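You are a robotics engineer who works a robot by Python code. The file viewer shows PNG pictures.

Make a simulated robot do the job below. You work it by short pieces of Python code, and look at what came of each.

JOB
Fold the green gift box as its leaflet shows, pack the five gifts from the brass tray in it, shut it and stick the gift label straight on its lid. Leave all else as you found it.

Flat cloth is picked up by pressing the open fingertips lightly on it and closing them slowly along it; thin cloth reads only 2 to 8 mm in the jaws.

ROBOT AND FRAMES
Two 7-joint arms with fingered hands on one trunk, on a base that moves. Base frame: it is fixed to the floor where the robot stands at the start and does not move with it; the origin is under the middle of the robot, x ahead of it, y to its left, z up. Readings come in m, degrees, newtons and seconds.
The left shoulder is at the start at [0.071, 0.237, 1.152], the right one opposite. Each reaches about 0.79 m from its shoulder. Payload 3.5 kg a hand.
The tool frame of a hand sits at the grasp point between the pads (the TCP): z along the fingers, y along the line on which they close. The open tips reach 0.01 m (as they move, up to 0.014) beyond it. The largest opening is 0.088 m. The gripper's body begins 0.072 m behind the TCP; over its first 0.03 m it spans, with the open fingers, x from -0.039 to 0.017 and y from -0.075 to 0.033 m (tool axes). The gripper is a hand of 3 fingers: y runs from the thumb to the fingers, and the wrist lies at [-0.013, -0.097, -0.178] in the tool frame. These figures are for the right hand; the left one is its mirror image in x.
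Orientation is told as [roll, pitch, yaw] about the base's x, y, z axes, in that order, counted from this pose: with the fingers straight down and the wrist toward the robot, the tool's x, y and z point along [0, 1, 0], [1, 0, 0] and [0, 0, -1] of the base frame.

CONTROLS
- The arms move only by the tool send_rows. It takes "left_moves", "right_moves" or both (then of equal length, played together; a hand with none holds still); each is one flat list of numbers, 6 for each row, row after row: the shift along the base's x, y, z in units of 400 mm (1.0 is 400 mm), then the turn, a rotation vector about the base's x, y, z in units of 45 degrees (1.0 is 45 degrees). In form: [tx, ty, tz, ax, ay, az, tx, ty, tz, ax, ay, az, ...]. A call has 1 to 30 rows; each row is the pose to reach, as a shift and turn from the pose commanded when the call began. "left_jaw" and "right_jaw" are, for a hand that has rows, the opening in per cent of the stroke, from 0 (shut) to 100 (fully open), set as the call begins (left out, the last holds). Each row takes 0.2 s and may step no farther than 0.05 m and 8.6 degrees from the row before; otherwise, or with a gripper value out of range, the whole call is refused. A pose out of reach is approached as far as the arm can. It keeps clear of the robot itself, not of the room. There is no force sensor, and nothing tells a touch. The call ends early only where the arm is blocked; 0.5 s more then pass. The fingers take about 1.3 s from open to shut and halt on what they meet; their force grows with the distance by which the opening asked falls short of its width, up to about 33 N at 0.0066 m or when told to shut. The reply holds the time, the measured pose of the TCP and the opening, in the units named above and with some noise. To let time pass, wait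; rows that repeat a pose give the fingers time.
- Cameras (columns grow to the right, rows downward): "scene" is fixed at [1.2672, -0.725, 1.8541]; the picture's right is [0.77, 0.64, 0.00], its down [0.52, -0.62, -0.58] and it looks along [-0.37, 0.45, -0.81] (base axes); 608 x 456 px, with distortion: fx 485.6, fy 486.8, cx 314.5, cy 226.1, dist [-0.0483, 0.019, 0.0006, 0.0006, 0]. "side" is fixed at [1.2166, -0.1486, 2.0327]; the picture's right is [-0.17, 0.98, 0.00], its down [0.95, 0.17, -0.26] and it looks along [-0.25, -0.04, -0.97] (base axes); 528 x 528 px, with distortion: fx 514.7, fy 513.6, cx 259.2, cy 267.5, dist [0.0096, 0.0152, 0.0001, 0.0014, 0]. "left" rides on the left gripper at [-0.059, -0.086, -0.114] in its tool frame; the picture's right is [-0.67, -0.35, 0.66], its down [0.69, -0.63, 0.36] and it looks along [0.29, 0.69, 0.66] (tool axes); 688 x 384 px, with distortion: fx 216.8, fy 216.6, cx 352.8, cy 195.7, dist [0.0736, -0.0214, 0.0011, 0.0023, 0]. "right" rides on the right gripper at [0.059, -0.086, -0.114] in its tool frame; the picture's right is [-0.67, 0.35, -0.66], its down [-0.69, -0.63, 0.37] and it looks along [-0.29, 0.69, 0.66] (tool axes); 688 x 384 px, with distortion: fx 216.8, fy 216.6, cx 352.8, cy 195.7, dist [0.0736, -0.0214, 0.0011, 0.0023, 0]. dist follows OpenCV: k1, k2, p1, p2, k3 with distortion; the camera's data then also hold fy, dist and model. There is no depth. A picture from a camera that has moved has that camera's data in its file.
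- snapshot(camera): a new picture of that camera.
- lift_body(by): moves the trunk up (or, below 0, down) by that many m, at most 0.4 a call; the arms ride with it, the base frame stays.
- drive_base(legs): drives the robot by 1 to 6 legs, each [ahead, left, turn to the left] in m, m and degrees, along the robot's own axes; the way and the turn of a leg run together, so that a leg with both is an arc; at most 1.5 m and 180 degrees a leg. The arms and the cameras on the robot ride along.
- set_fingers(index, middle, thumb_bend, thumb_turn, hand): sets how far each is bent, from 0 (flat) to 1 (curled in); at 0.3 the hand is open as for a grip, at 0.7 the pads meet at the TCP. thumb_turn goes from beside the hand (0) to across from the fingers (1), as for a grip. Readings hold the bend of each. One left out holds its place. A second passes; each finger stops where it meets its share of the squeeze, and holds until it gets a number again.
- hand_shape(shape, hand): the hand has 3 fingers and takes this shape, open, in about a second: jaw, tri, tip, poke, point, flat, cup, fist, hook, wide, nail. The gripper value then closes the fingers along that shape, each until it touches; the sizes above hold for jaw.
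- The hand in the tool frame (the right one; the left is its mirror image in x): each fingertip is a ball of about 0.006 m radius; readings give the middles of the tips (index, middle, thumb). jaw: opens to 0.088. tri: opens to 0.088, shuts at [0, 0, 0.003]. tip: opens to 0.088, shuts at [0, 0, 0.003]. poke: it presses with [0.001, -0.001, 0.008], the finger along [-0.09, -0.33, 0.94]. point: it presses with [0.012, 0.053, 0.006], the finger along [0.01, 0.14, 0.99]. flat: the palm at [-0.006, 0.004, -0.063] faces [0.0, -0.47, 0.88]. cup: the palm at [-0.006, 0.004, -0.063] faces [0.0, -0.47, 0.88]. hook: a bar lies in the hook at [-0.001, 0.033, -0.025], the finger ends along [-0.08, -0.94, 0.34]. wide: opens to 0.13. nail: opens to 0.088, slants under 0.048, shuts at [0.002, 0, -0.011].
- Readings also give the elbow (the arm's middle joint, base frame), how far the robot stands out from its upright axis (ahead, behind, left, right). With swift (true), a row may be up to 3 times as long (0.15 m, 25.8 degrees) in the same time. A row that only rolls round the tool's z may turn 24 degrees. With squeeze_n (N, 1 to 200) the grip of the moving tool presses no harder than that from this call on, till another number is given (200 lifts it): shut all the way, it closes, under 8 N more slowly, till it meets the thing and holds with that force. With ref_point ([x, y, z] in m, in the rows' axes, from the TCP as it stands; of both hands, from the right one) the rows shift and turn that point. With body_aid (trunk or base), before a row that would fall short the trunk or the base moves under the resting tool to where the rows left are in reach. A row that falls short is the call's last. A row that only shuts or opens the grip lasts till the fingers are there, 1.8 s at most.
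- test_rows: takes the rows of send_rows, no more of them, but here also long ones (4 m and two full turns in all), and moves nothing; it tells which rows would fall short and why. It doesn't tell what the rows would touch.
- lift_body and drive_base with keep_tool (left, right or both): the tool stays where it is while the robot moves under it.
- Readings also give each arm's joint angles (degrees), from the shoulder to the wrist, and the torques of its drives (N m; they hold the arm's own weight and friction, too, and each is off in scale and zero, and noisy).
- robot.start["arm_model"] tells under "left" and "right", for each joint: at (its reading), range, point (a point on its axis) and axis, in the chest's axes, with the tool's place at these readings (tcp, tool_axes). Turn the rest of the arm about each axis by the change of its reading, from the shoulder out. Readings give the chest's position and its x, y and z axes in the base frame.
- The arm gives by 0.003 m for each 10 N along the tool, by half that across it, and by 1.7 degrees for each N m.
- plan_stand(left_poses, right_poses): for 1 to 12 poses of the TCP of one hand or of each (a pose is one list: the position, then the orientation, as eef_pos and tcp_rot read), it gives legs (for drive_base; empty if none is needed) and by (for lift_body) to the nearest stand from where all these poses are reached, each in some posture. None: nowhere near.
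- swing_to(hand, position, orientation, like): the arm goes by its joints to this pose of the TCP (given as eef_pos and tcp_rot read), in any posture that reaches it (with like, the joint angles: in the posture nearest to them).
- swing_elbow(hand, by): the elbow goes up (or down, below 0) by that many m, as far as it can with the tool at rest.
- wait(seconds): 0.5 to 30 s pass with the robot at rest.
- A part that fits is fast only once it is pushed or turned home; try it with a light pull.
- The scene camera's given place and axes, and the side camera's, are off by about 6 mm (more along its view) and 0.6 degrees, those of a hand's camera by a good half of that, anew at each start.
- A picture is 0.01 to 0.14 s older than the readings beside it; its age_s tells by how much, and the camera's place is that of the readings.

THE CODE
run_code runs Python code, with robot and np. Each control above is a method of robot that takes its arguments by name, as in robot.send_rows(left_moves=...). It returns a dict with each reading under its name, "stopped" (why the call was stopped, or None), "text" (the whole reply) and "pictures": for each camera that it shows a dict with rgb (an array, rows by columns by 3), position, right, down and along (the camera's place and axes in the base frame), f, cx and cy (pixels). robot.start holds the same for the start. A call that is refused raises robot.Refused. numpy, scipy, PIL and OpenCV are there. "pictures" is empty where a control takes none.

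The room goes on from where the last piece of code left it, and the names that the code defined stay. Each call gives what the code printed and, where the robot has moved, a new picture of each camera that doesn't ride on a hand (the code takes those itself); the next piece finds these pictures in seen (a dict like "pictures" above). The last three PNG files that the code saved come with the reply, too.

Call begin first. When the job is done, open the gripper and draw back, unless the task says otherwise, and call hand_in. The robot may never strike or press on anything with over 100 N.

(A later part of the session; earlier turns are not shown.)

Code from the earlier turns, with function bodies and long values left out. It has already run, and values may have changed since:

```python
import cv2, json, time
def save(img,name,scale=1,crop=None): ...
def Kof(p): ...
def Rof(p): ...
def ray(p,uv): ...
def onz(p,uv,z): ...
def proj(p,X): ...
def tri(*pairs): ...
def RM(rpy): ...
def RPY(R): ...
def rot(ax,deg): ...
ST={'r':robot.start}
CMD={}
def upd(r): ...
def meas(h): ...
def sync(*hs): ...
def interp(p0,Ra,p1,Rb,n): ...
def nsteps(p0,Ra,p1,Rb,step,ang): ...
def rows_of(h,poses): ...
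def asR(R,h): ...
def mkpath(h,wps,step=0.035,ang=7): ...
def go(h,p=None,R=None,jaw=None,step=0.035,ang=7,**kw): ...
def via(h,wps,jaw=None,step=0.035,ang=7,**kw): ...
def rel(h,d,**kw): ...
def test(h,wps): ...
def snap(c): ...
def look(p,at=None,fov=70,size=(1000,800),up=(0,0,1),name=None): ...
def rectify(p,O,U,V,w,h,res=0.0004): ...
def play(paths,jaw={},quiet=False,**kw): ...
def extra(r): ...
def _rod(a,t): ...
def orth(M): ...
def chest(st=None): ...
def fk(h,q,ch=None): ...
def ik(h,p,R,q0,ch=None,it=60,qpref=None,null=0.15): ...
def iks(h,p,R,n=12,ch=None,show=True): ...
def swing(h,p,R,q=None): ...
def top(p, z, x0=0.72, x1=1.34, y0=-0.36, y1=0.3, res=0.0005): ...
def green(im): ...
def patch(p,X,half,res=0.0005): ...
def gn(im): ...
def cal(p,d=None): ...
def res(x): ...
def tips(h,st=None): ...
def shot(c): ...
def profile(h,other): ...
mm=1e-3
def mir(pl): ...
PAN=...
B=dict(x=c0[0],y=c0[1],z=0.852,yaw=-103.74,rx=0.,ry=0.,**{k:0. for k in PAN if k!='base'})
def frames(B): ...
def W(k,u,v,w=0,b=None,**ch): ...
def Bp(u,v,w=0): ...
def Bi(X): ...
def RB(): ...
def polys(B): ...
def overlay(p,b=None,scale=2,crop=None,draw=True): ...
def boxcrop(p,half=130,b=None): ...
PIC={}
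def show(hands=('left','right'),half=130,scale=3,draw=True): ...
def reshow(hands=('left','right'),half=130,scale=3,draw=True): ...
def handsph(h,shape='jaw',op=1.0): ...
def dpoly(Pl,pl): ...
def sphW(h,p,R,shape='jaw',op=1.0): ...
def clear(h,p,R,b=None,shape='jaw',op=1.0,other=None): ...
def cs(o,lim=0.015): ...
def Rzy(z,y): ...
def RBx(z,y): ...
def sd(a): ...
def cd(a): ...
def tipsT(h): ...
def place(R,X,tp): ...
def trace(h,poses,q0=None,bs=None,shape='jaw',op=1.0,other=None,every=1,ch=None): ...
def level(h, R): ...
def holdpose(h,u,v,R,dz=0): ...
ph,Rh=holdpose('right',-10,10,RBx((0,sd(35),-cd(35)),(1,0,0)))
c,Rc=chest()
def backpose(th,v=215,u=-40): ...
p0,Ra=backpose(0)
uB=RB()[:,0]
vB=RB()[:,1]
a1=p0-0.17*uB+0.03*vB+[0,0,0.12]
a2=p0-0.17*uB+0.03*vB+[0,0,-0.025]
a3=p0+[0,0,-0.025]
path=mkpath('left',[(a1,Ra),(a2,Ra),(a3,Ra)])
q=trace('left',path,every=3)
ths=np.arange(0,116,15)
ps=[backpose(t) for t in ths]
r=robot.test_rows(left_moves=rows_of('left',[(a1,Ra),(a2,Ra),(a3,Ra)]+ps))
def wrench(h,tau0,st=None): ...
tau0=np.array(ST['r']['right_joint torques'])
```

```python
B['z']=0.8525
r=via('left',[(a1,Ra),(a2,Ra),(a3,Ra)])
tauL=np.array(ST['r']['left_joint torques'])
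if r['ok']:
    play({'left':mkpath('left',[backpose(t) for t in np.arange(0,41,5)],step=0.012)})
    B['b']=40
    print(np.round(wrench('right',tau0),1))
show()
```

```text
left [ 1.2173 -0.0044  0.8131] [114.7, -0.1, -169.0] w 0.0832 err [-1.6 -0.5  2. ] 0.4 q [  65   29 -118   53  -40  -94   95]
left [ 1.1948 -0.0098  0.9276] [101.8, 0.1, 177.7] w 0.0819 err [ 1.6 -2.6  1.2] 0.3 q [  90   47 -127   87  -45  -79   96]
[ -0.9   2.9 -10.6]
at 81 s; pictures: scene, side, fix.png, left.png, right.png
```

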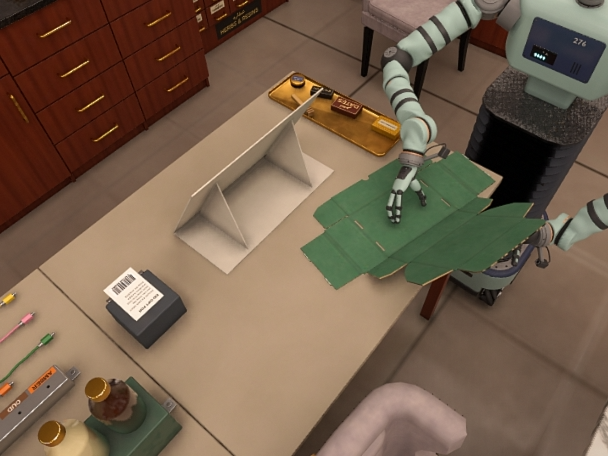

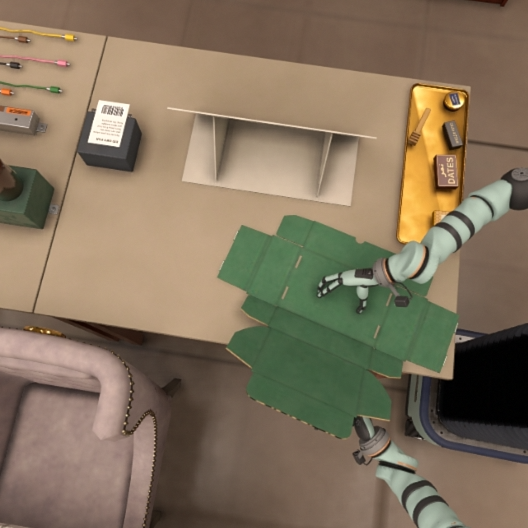

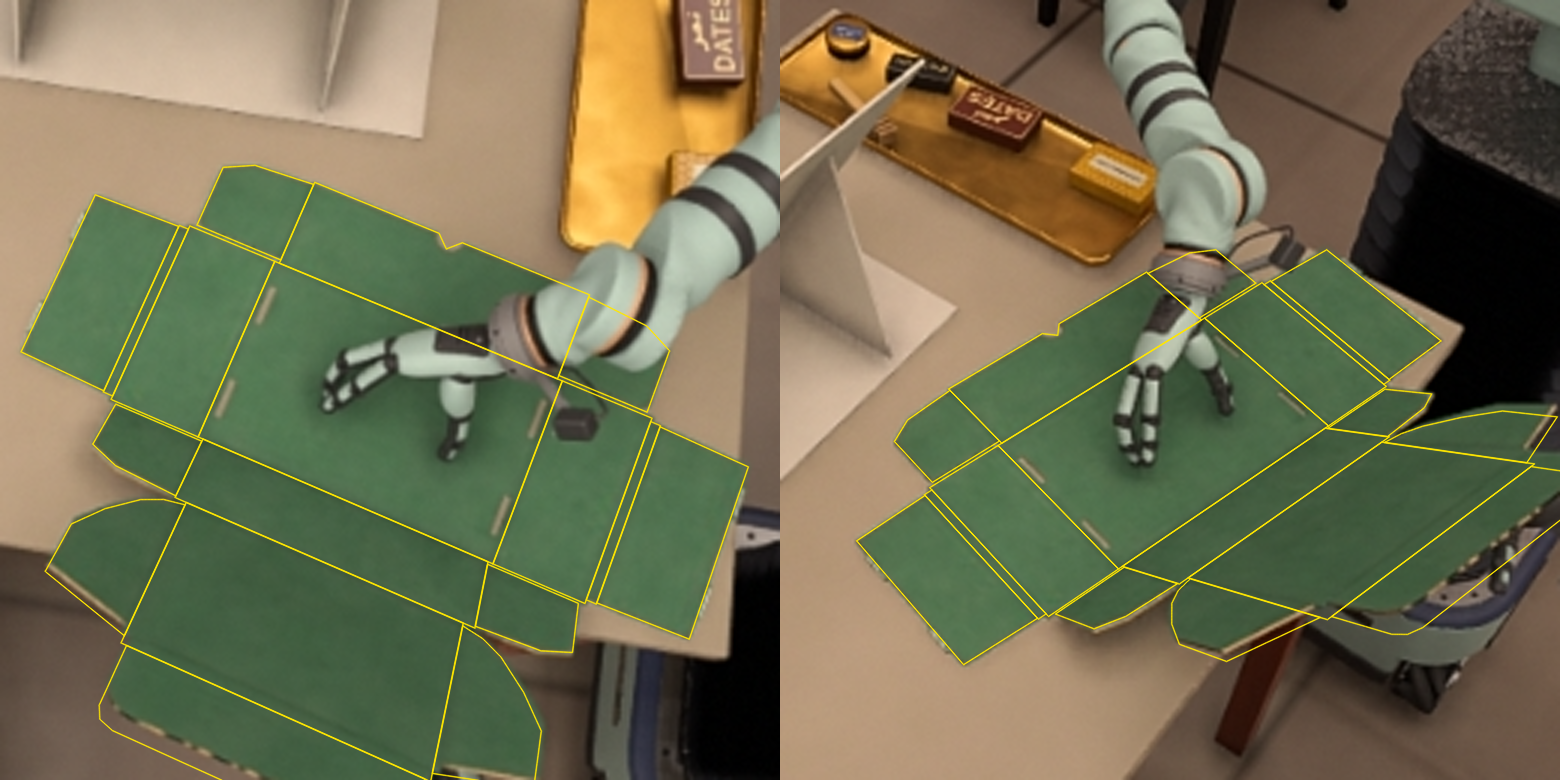

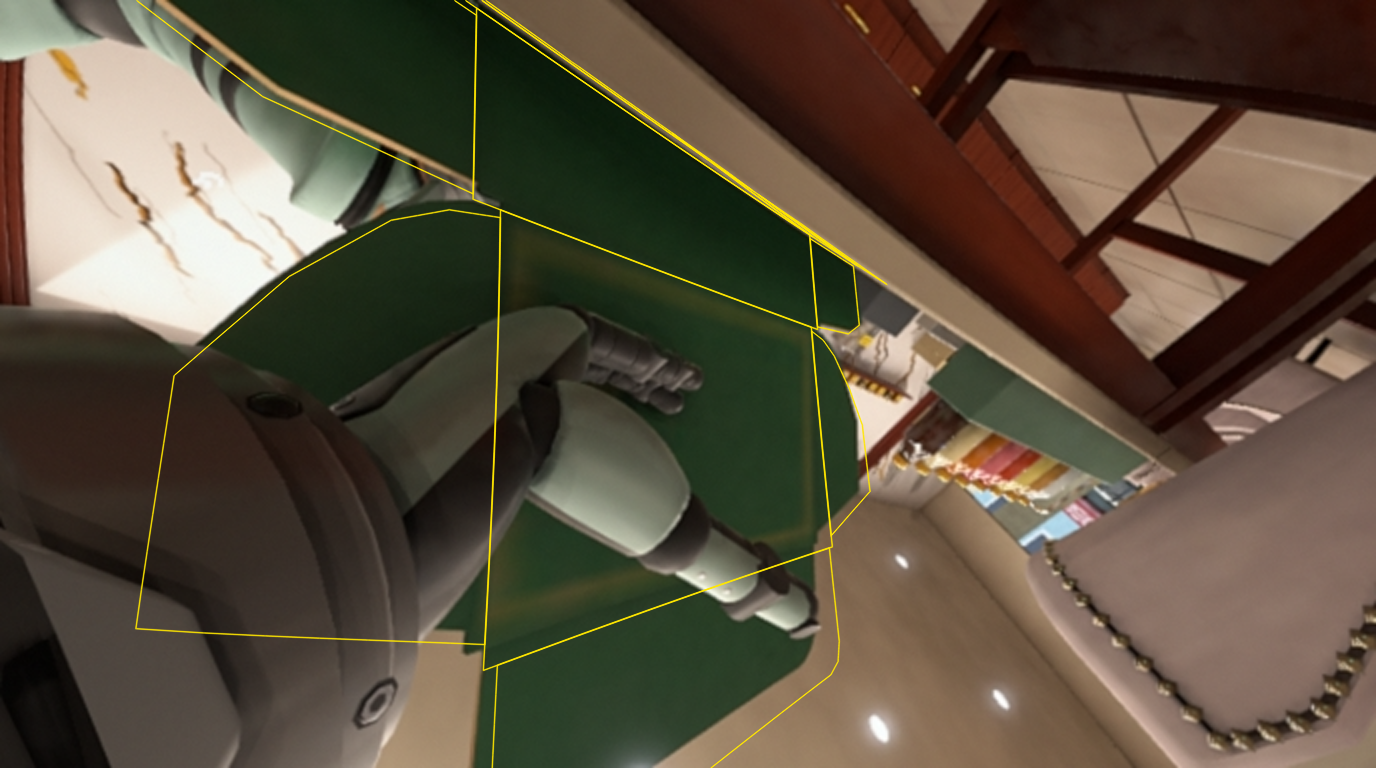

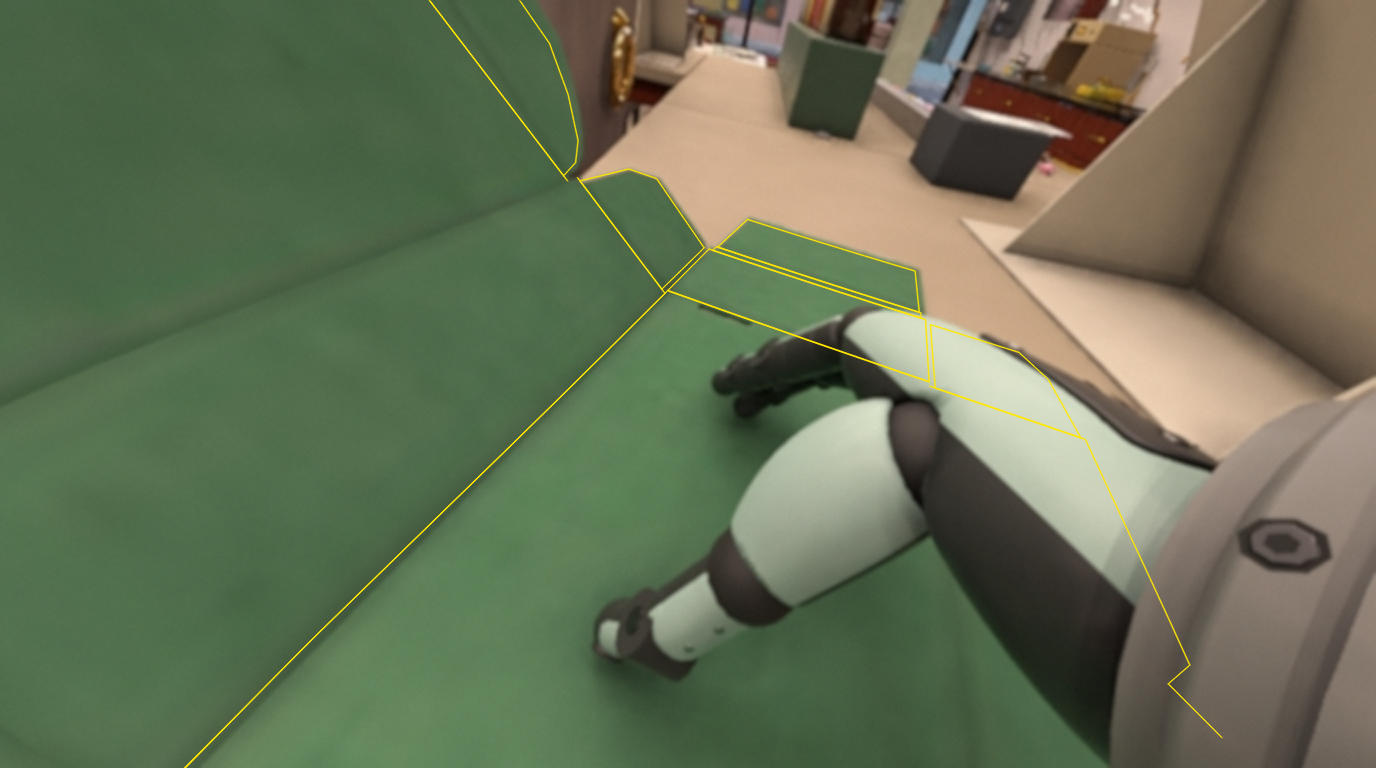

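```python
def robsph(st):
    Xs=[];rs=[]
    for h in('left','right'):
        sh=st[h+'_shape'] if st[h+'_shape'] in('jaw','point') else 'jaw'
        X,r=sphW(h,np.array(st[h+'_eef_pos']),RM(st[h+'_tcp_rot']),sh,min(1,st[h+'_width']/0.088));Xs.append(X);rs.append(r+0.004)
        _,_,pts,_=fk(h,st[h+'_joint angles'],chest(st))
        for a,b in((pts[5],pts[3]),(pts[3],pts[1])):
            Xs.append(np.linspace(a,b,10));rs.append(np.full(10,0.052))
    return np.vstack(Xs),np.concatenate(rs)
def inpoly(q,pl):
    a=np.array(pl,float)*mm;b=np.roll(a,-1,0);q=q[:,None,:]
    cr=((a[:,1]>q[...,1])!=(b[:,1]>q[...,1]))&(q[...,0]<(b[:,0]-a[:,0])*(q[...,1]-a[:,1])/(b[:,1]-a[:,1]+1e-12)+a[:,0])
    return cr.sum(1)%2==1
ES=[]
for k in PAN:
    if k in('pl','pr'): continue
    pl=np.array(PAN[k][3],float)
    for i in range(len(pl)):
        a,b_=pl[i],pl[(i+1)%len(pl)];L=np.linalg.norm(b_-a);n=int(L/9)
        for t in (np.arange(n)+.5)/max(n,1): ES.append((k,*(a+(b_-a)*t),*((b_-a)/L)))
EK=np.array([e[0] for e in ES]);EP=np.array([[e[1],e[2],0] for e in ES])*mm;ED=np.array([[e[3],e[4],0] for e in ES])
EI={k:np.where(EK==k)[0] for k in PAN}
def epts(b):
    F=frames(b);X=np.zeros_like(EP);D=np.zeros_like(EP)
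    for k,i in EI.items(): X[i]=EP[i]@F[k][0].T+F[k][1];D[i]=ED[i]@F[k][0].T
    return X,D,F
def visible(p,X,F,rs):
    o=np.array(p['position']);d=X-o;L=np.linalg.norm(d,axis=1);d=d/L[:,None];vis=np.ones(len(X),bool)
    for k,(R,t) in F.items():
        n=R[:,2];s=((t-o)@n)/(d@n+1e-12);q=((o+d*s[:,None])-t)@R
        vis&=~((s>0)&(s<L-0.006)&inpoly(q[:,:2],PAN[k][3]))
    Cc,r=rs;c=Cc-o;keep=np.linalg.norm(c,axis=1)>r+0.012;c=c[keep];r=r[keep];s=d@c.T
    vis&=~(((c*c).sum(1)-s*s<r*r)&(s>0)&(s<L[:,None]+0.01)).any(1)
    if p['cam'] in HM:
        uv=np.round(proj(p,X)).astype(int);ok=(uv[:,0]>=0)&(uv[:,0]<688)&(uv[:,1]>=0)&(uv[:,1]<384)
        vis[ok]&=HM[p['cam']][uv[ok,1],uv[ok,0]]==0
    return vis
HM={}
for c,pl in (('right',[(420,150),(440,150),(688,190),(688,384),(540,384),(450,270),(410,200)]),('left',[(0,148),(90,150),(170,195),(270,148),(298,155),(275,250),(215,330),(195,384),(0,384)])):
    HM[c]=np.zeros((384,688),np.uint8);cv2.fillPoly(HM[c],[np.array(pl)],1)
def feat(p):
    if 'feat' not in p:
        im=cv2.GaussianBlur(p['rgb'].astype(np.float32),(0,0),0.7)
        p['feat']=np.dstack([np.log(im.sum(-1)/3+12)*1.0,np.clip((im[...,1]-im[...,0])/(im.sum(-1)/3+10),-0.1,0.35)*2.0]).astype(np.float32)
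    return p['feat']
def fit(keys,cams=None,rng_=(9,6,4,3,2),b=None,verbose=True,pics=None):
    b=dict(b or B);pics=pics or [PIC[c] for c in (cams or PIC)];b0=dict(b)
    keys=[k for kk in keys for k in (('x','y','yaw') if kk=='pose' else (kk,))]
    sc=np.array([0.001 if k in 'xyz' else 1. for k in keys]);RS=[robsph(p['st']) for p in pics]
    for rg in rng_:
        X,D,F=epts(b);rowsJ=[];rowsr=[];Xd=[epts(dict(b,**{k:b[k]+s*0.5}))[0] for k,s in zip(keys,sc)]
        for p,rs in zip(pics,RS):
            uv=proj(p,X);H,Wd=p['rgb'].shape[:2];ok=(uv[:,0]>6)&(uv[:,0]<Wd-6)&(uv[:,1]>6)&(uv[:,1]<H-6)&visible(p,X,F,rs)
            if not ok.any(): continue
            uv=uv[ok];t=proj(p,X[ok]+D[ok]*0.002)-uv;t/=np.linalg.norm(t,axis=1)[:,None]+1e-9;n=np.c_[-t[:,1],t[:,0]]
            ppm=p['f']/np.linalg.norm(X[ok]-p['position'],axis=1)/1000
            R_=rg*np.clip(ppm/0.43,1,3);s=np.linspace(-1,1,41)[None]*R_[:,None]
            def samp(off):
                m=(uv[:,None]+n[:,None]*(s+off)[...,None]).astype(np.float32)
                return sum(cv2.remap(feat(p),(m[...,0]+t[:,None,0]*a).astype(np.float32),(m[...,1]+t[:,None,1]*a).astype(np.float32),cv2.INTER_LINEAR) for a in(-1.5,0,1.5))/3
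            g=np.linalg.norm(samp(0.8)-samp(-0.8),axis=-1)
            j=np.argmax(np.minimum(g,0.5)*np.exp(-0.5*(s/R_[:,None])**2)+0.3*g,1);ii=np.arange(len(j));gm=g[ii,j];e=s[ii,j]
            w=np.clip((gm-0.035)/0.15,0,1)*((j>0)&(j<40))/np.maximum(0.6,ppm*1.5)
            J=np.array([((proj(p,x[ok])-uv)*n).sum(1)*2 for x in Xd]).T
            rowsJ.append(J*w[:,None]);rowsr.append(e*w)
        J=np.vstack(rowsJ);e=np.concatenate(rowsr);x=np.zeros(len(keys))
        for _ in range(8):
            ww=1/(1+((e-J@x)/(0.3*rg+0.5))**2);Hh=J.T@(J*ww[:,None])+0.02*np.eye(len(keys));x=np.linalg.solve(Hh,J.T@(ww*e))
        for k,s_,dx in zip(keys,sc,x): b[k]+=s_*dx
    sg=np.sqrt(np.diag(np.linalg.inv(Hh)))*2
    if verbose: print('fit',', '.join('%s %.*f(±%.1f)'%(k,4 if k in 'xyz' else 1,b[k],s) for k,s in zip(keys,sg)))
    return b
B=fit(['pose','b','lid','t'])
play({'left':mkpath('left',[backpose(t) for t in (30,20,10,5)],step=0.015)})
show(hands=())
```

```text
fit x 0.9505(±0.2), y -0.0005(±0.2), yaw -103.7(±0.1), b 40.3(±0.3), lid 4.2(±0.6), t 0.7(±0.8)
left [ 1.2178 -0.0061  0.8481] [113.3, 0.3, -170.6] w 0.0826 err [-0.8 -1.3 -0.5] 0.4 q [  70   36 -118   66  -42  -92   91]
at 85 s; pictures: scene, side, fix.png
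```

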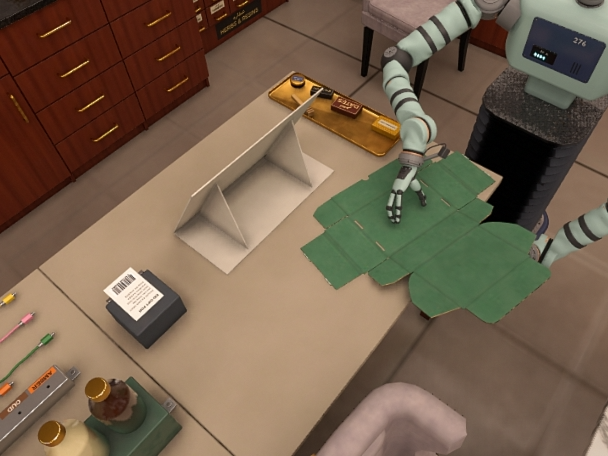

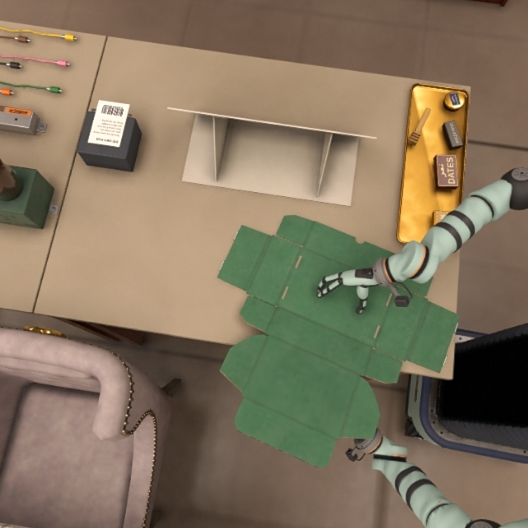

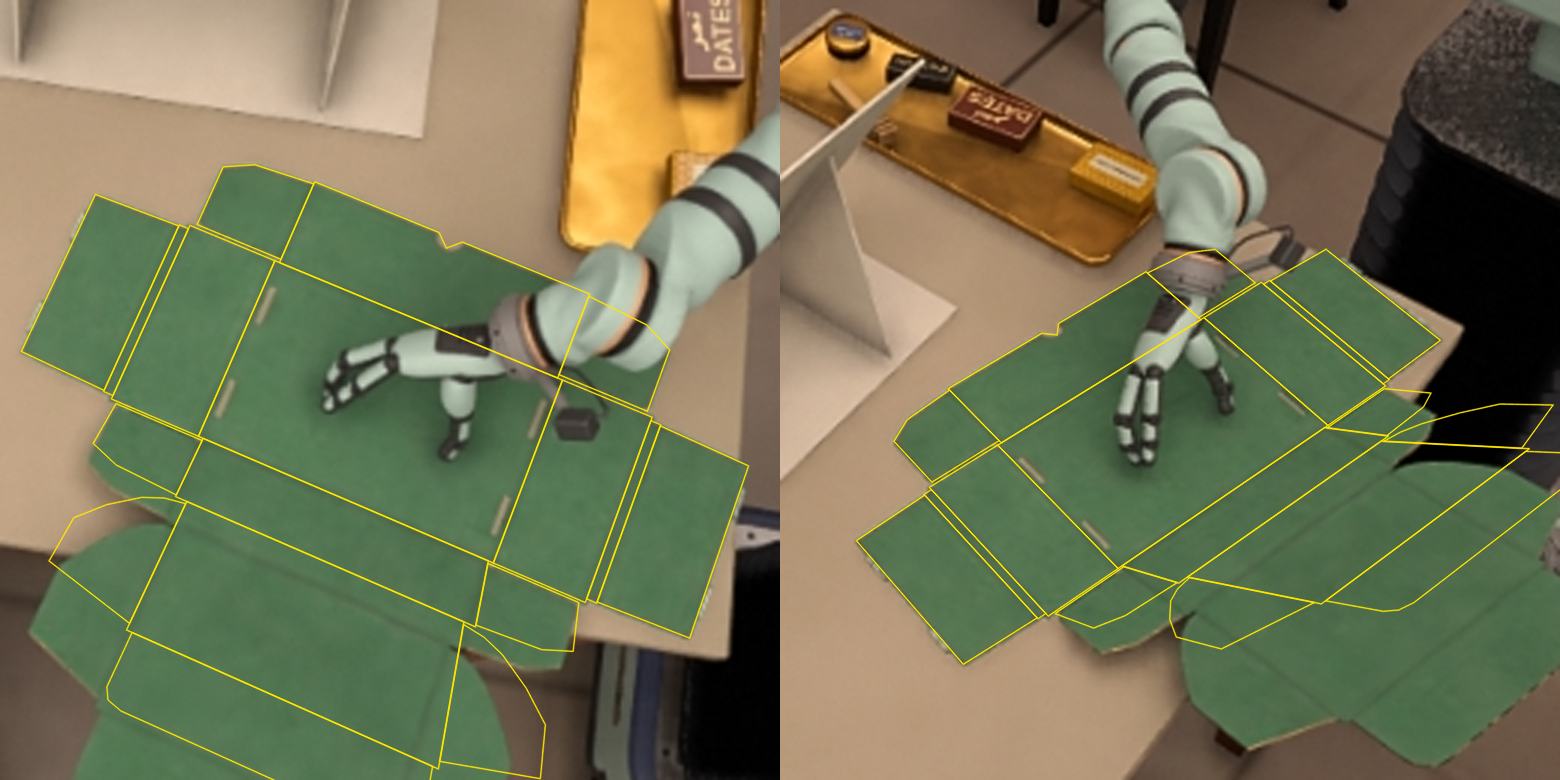

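```python
def gmask(p):
    if 'gm' not in p:
        im=cv2.GaussianBlur(p['rgb'].astype(np.float32),(0,0),0.6);s=im.sum(-1)/3+10
        g=np.minimum((im[...,1]-im[...,0])/s,(im[...,1]-im[...,2])/s*1.3)
        gm=np.clip((g-0.10)/0.12,0,1)*2-1
        X,r=robsph(p['st']);occ=np.zeros(gm.shape,np.uint8);uv=proj(p,X);dist=np.linalg.norm(X-p['position'],axis=1)
        for w,rr,d in zip(uv,r,dist):
            if w[0]>-500 and d>rr+0.012: cv2.circle(occ,(int(w[0]),int(w[1])),int(rr/d*p['f']),1,-1)
        if p['cam'] in HM: occ|=HM[p['cam']]
        gm[(occ>0)]=0;p['gm']=gm
    return p['gm']
def silscore(b,pics):
    pl=polys(b);sc=0
    for p in pics:
        g=gmask(p);m=np.zeros(g.shape,np.uint8)
        for k,v in pl.items():
            uv=proj(p,v)
            if (uv<-5000).any(): continue
            cv2.fillPoly(m,[np.round(uv*16).astype(np.int32)],255,cv2.LINE_AA,4)
        sc+=(g*m).sum()/255
    return sc
def coarse(rg,b=None,cams=('side','scene'),passes=2):
    b=dict(b or B);pics=[PIC[c] for c in cams]
    for ps in range(passes):
        for k,R_ in rg.items():
            vs=b[k]+np.linspace(-R_,R_,21)/(1+1.0*ps);s=[silscore(dict(b,**{k:v}),pics)-2*abs(v-b[k])/R_ for v in vs];b[k]=float(vs[int(np.argmax(s))])
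    print('coarse',{k:round(b[k],3) for k in rg});return b
B=coarse({'b':40,'lid':10});B=fit(['pose','b','lid','t'],('side','scene'));reshow(hands=())
```

```text
coarse {'b': 16.269, 'lid': 1.673}
fit x 0.9514(±0.2), y -0.0004(±0.3), yaw -103.7(±0.1), b 18.6(±0.8), lid -3.3(±1.3), t 1.2(±1.9)
at 85 s; pictures: fix.png
```

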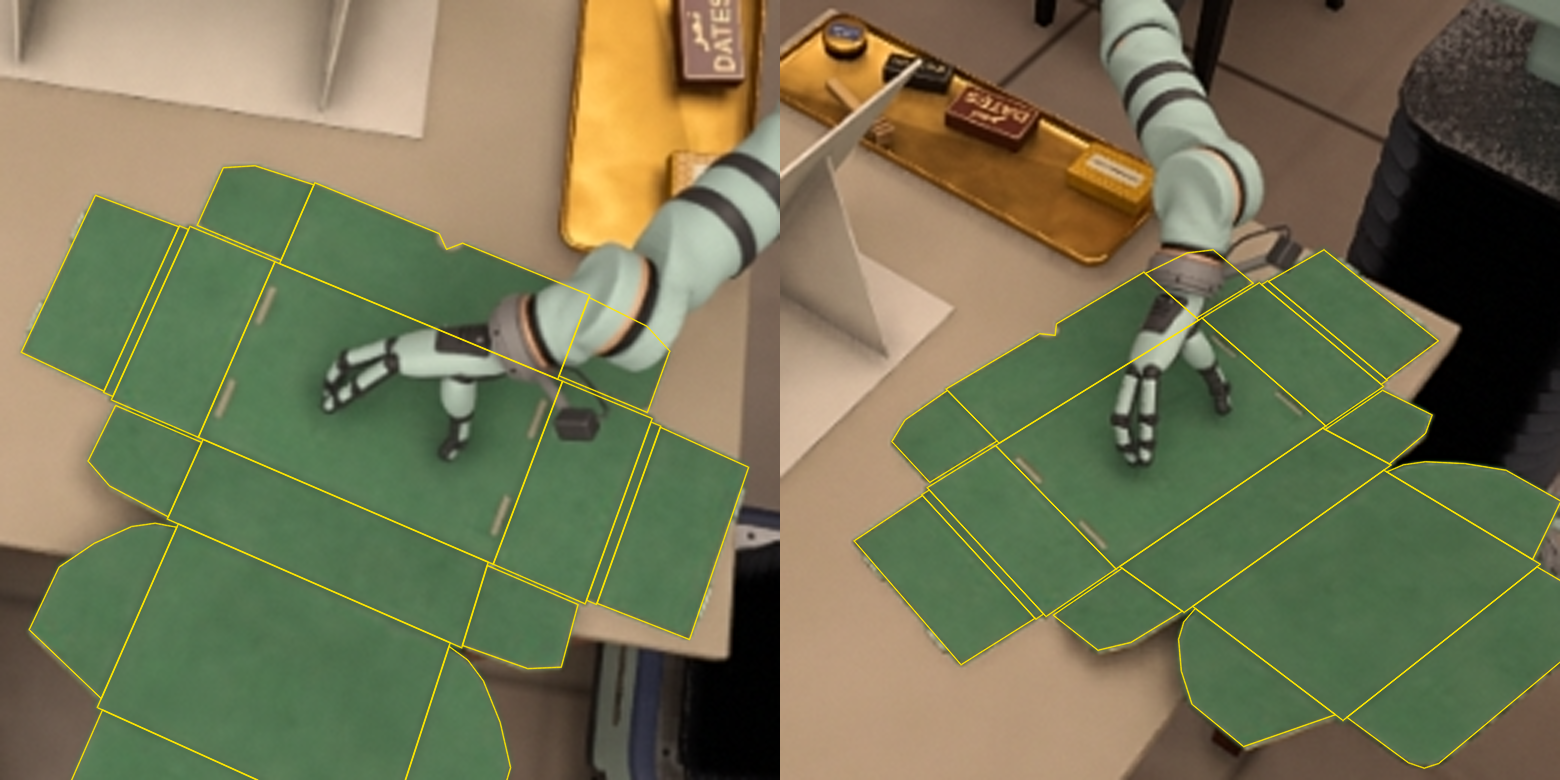

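```python
ps=[backpose(t) for t in np.arange(10,106,5)]
print(robot.test_rows(left_moves=rows_of('left',ps))['text'])
r=play({'left':mkpath('left',ps,step=0.015)})
B['b']=104;B['lid']=6
show(hands=('left',));B=fit(['pose','b','lid','t'],('side','scene','left'));reshow(hands=())
print(np.round(wrench('right',tau0),1))
play({'left':mkpath('left',[backpose(t) for t in np.arange(100,59,-5)],step=0.015)})
for c in('side','scene','left','right'):PIC[c]=shot(c)
B['b']=85;B['lid']=0;B=coarse({'b':25,'lid':10});B=fit(['pose','b','lid','t']);reshow(hands=('left',),half=150)
```

```text
every row is in reach
left fingertips at the last pose, as now bent (base frame): [[1.012, 0.029, 0.975], [1.009, 0.024, 0.988], [1.102, -0.013, 0.979]]
left [1.0577 0.0085 0.9806] [70.8, -0.1, 155.3] w 0.0818 err [ 0.6 -2.1  0.5] 0.6 q [ 110   44 -125   90  -80  -34  127]
fit x 0.9514(±0.2), y -0.0001(±0.2), yaw -103.7(±0.1), b 104.2(±0.3), lid 1.3(±0.5), t 4.3(±0.7)
[  0.1   1.3 -11. ]
left [ 1.1597 -0.0041  0.9602] [91.0, -0.2, 171.1] w 0.082 err [ 0.2 -1.6  0.9] 0.4 q [  94   54 -119   95  -56  -56   94]
coarse {'b': 70.0, 'lid': -2.0}
fit x 0.9500(±0.2), y -0.0000(±0.2), yaw -103.6(±0.1), b 69.8(±0.3), lid -1.6(±0.4), t -0.1(±0.5)
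at 98 s; pictures: scene, side, fix.png, left.png
```

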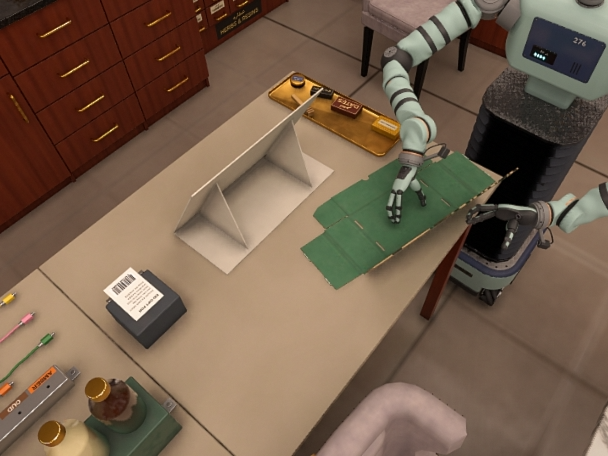

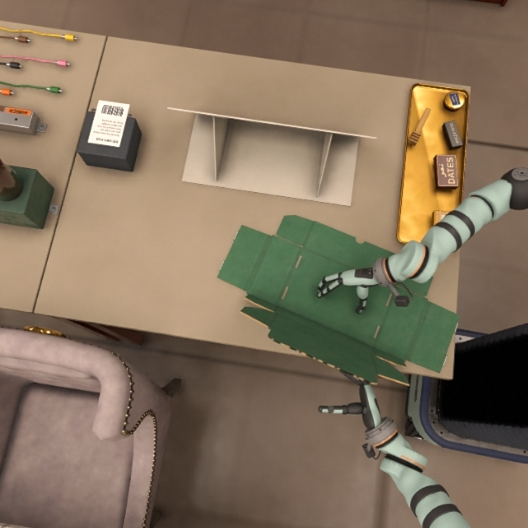

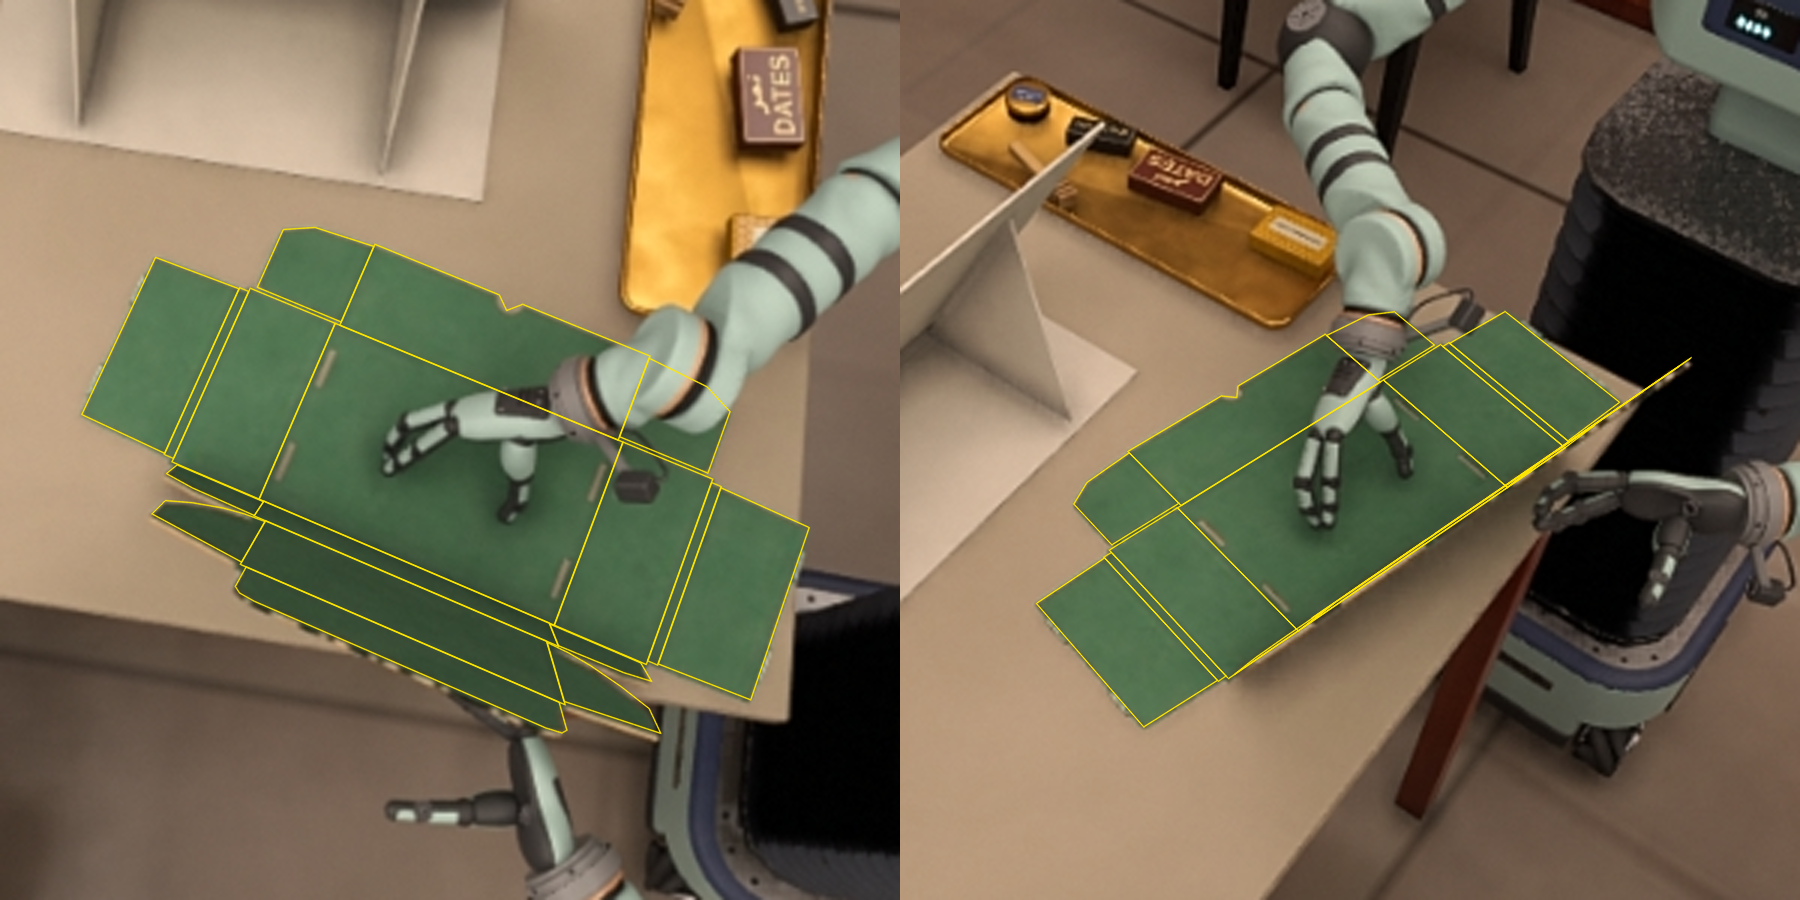

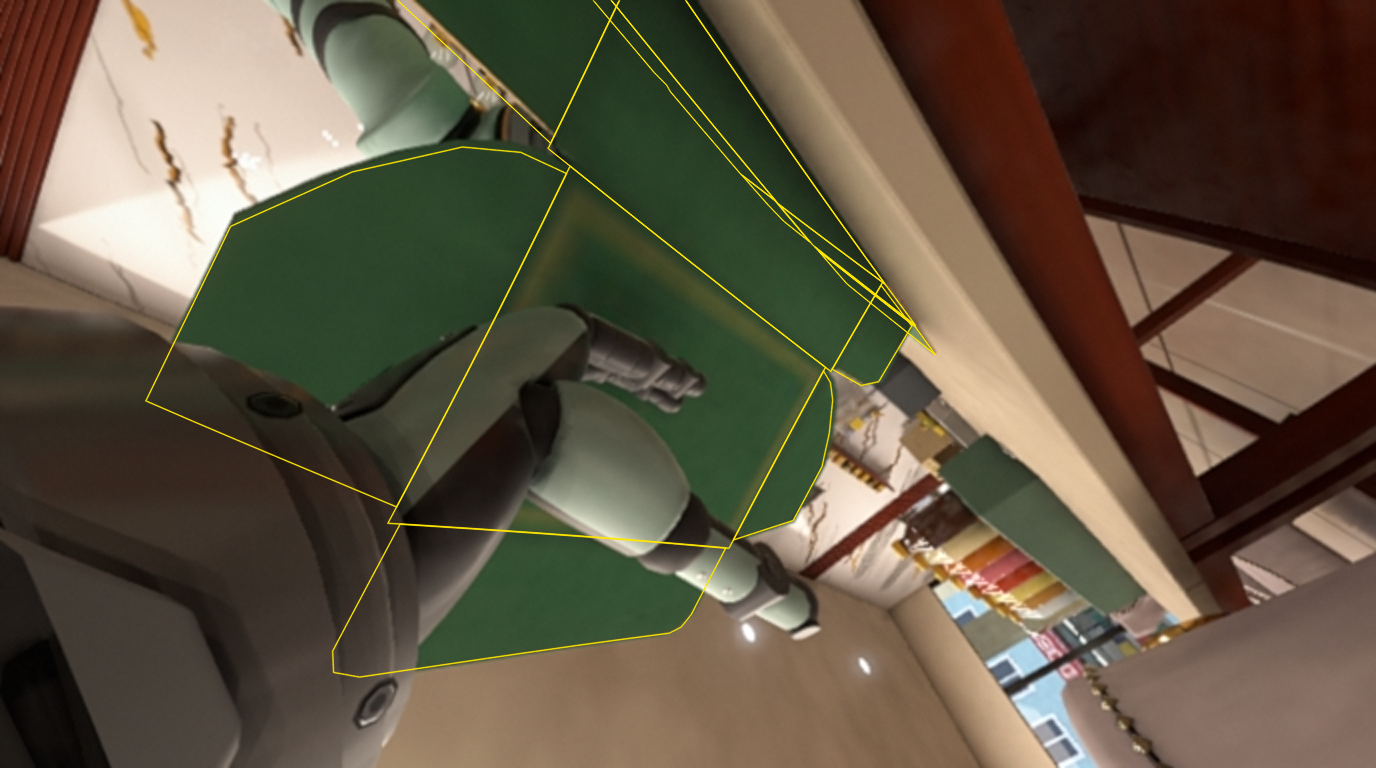

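```python
B.update(t=0,lid=-1)
def allpics(cams=('side','scene','left','right')):
    PIC.clear()
    for c in cams: PIC[c]=shot(c)
def tq(h): return np.array(ST['r'][h+'_joint torques'])
def press(h,p,R,depth=0.004,above=0.02):
    via(h,[(p+[0,0,above],R),(p+[0,0,0.005],R)],quiet=True,step=0.025);t0=tq(h)
    go(h,p+[0,0,-depth],R,step=0.004,quiet=True)
    print('press',h,np.round(wrench(h,t0),1),np.round(tips(h)[:,2],4));return t0
rel('right',(0,0,0.02),quiet=True)
ph,Rh=holdpose('right',-5,-52,RBx((0,sd(35),-cd(35)),(1,0,0)))
for th in (120,128,134): print(th,cs(clear('right',ph,Rh,dict(B,b=th)),0.03))
trace('right',[(ph,Rh)])
def backpose(th,v=215,u=-40):
    pitch=np.interp(th,[0,40,90,135],[25,12,-15,-40]);yaw=np.interp(th,[0,45,90,135],[25,10,-5,-20])
    R=RB()@rot('z',yaw)@Rzy((cd(pitch),0,sd(pitch)),(0,-1,0))
    return place(R,W('b',u,v,-9.5,b=dict(B,b=th)),tipsT('left')[:2].mean(0)),R
ths=np.arange(65,136,10);trace('left',[backpose(t,190) for t in ths],None,[dict(B,b=t) for t in ths],other=sphW('right',ph,Rh))
```

```text
120 {'base': -1, 'f': 14, 'table': 2}
128 {'base': -1, 'f': 14, 'lid': 14, 't': 21, 'dl': 15, 'table': 2}
134 {'base': -1, 'f': 14, 'lid': -7, 't': 0, 'dl': -6, 'table': 2}
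0 [0.903 0.017 0.863] [ 47  46 -42  93  49 -53  91] e0.000 elb [0.64 0.37 0.99] {'base': -1, 'f': 14, 'table': 2}
0 [1.137 0.002 0.948] [  82   54 -101   95  -63  -40   83] e0.000 elb [1.45 0.3  1.13] {'lid': -7, 'dl': 3}
1 [1.12  0.004 0.957] [ 77  55 -88  95 -69 -23  78] e0.000 elb [1.46 0.31 1.11] {'lid': -5, 'dl': 8}
2 [1.101 0.006 0.962] [ 72  53 -77  94 -72  -7  72] e0.000 elb [1.46 0.31 1.09] {'lid': -3}
3 [1.081 0.008 0.964] [ 74  51 -75  92 -65   3  64] e0.000 elb [1.45 0.3  1.1 ] {'lid': -1}
4 [1.061 0.009 0.963] [ 78  49 -77  89 -59  10  59] e0.000 elb [1.43 0.29 1.11] {'lid': -2}
5 [1.042 0.011 0.958] [ 82  45 -79  84 -54  17  55] e0.000 elb [1.41 0.28 1.12] {'lid': -2}
6 [1.023 0.013 0.95 ] [ 85  41 -80  78 -52  26  52] e0.000 elb [1.39 0.27 1.12] {'lid': -2}
7 [1.007 0.014 0.939] [ 87  36 -82  70 -51  35  49] e0.000 elb [1.36 0.26 1.13] {'lid': -2}
at 101 s; pictures: scene, side
```

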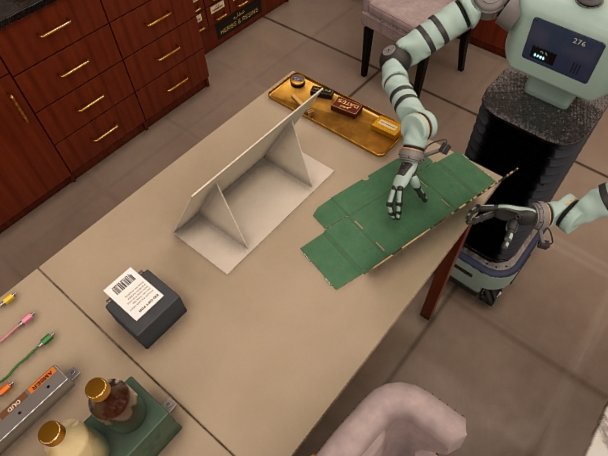

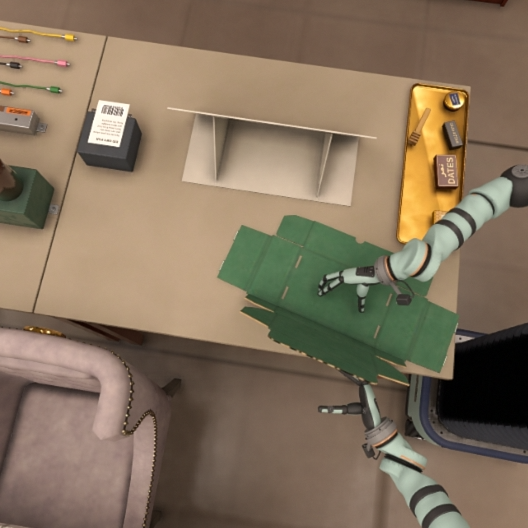

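```python
tau0=press('right',ph,Rh,0.003,0.015)
play({'left':mkpath('left',[backpose(t,190) for t in list(np.arange(65,121,5))+[123]],step=0.012)})
allpics();B['b']=124;B=fit(['pose','b','lid','t'],('side','scene','left'))
play({'left':mkpath('left',[backpose(t,190) for t in np.arange(120,69,-5)],step=0.012)})
upd(robot.wait(seconds=2))
allpics();B['b']=88;B=coarse({'b':15,'lid':6});B=fit(['pose','b','lid','t']);reshow(hands=('right',),half=150)
```

```text
press right [ 1.4 -1.4 -6.2] [0.8669 0.859  0.8581]
left [1.0273 0.0101 0.9526] [56.1, -0.1, 150.3] w 0.0809 err [ 0.3 -2.5  0.7] 0.6 q [ 115   33 -134   78 -102  -35  168]
fit x 0.9512(±0.2), y -0.0004(±0.2), yaw -103.6(±0.1), b 127.8(±0.4), lid -6.1(±0.7), t 9.2(±1.1)
left [1.1319 0.0006 0.9547] [85.4, -0.3, 168.0] w 0.0828 err [-0.3 -1.1  1.8] 0.5 q [  93   53 -114   95  -60  -45   93]
coarse {'b': 83.5, 'lid': -5.828}
fit x 0.9513(±0.2), y -0.0002(±0.2), yaw -103.7(±0.1), b 79.2(±0.2), lid 2.6(±0.4), t 2.3(±0.5)
at 113 s; pictures: scene, side, fix.png, right.png
```

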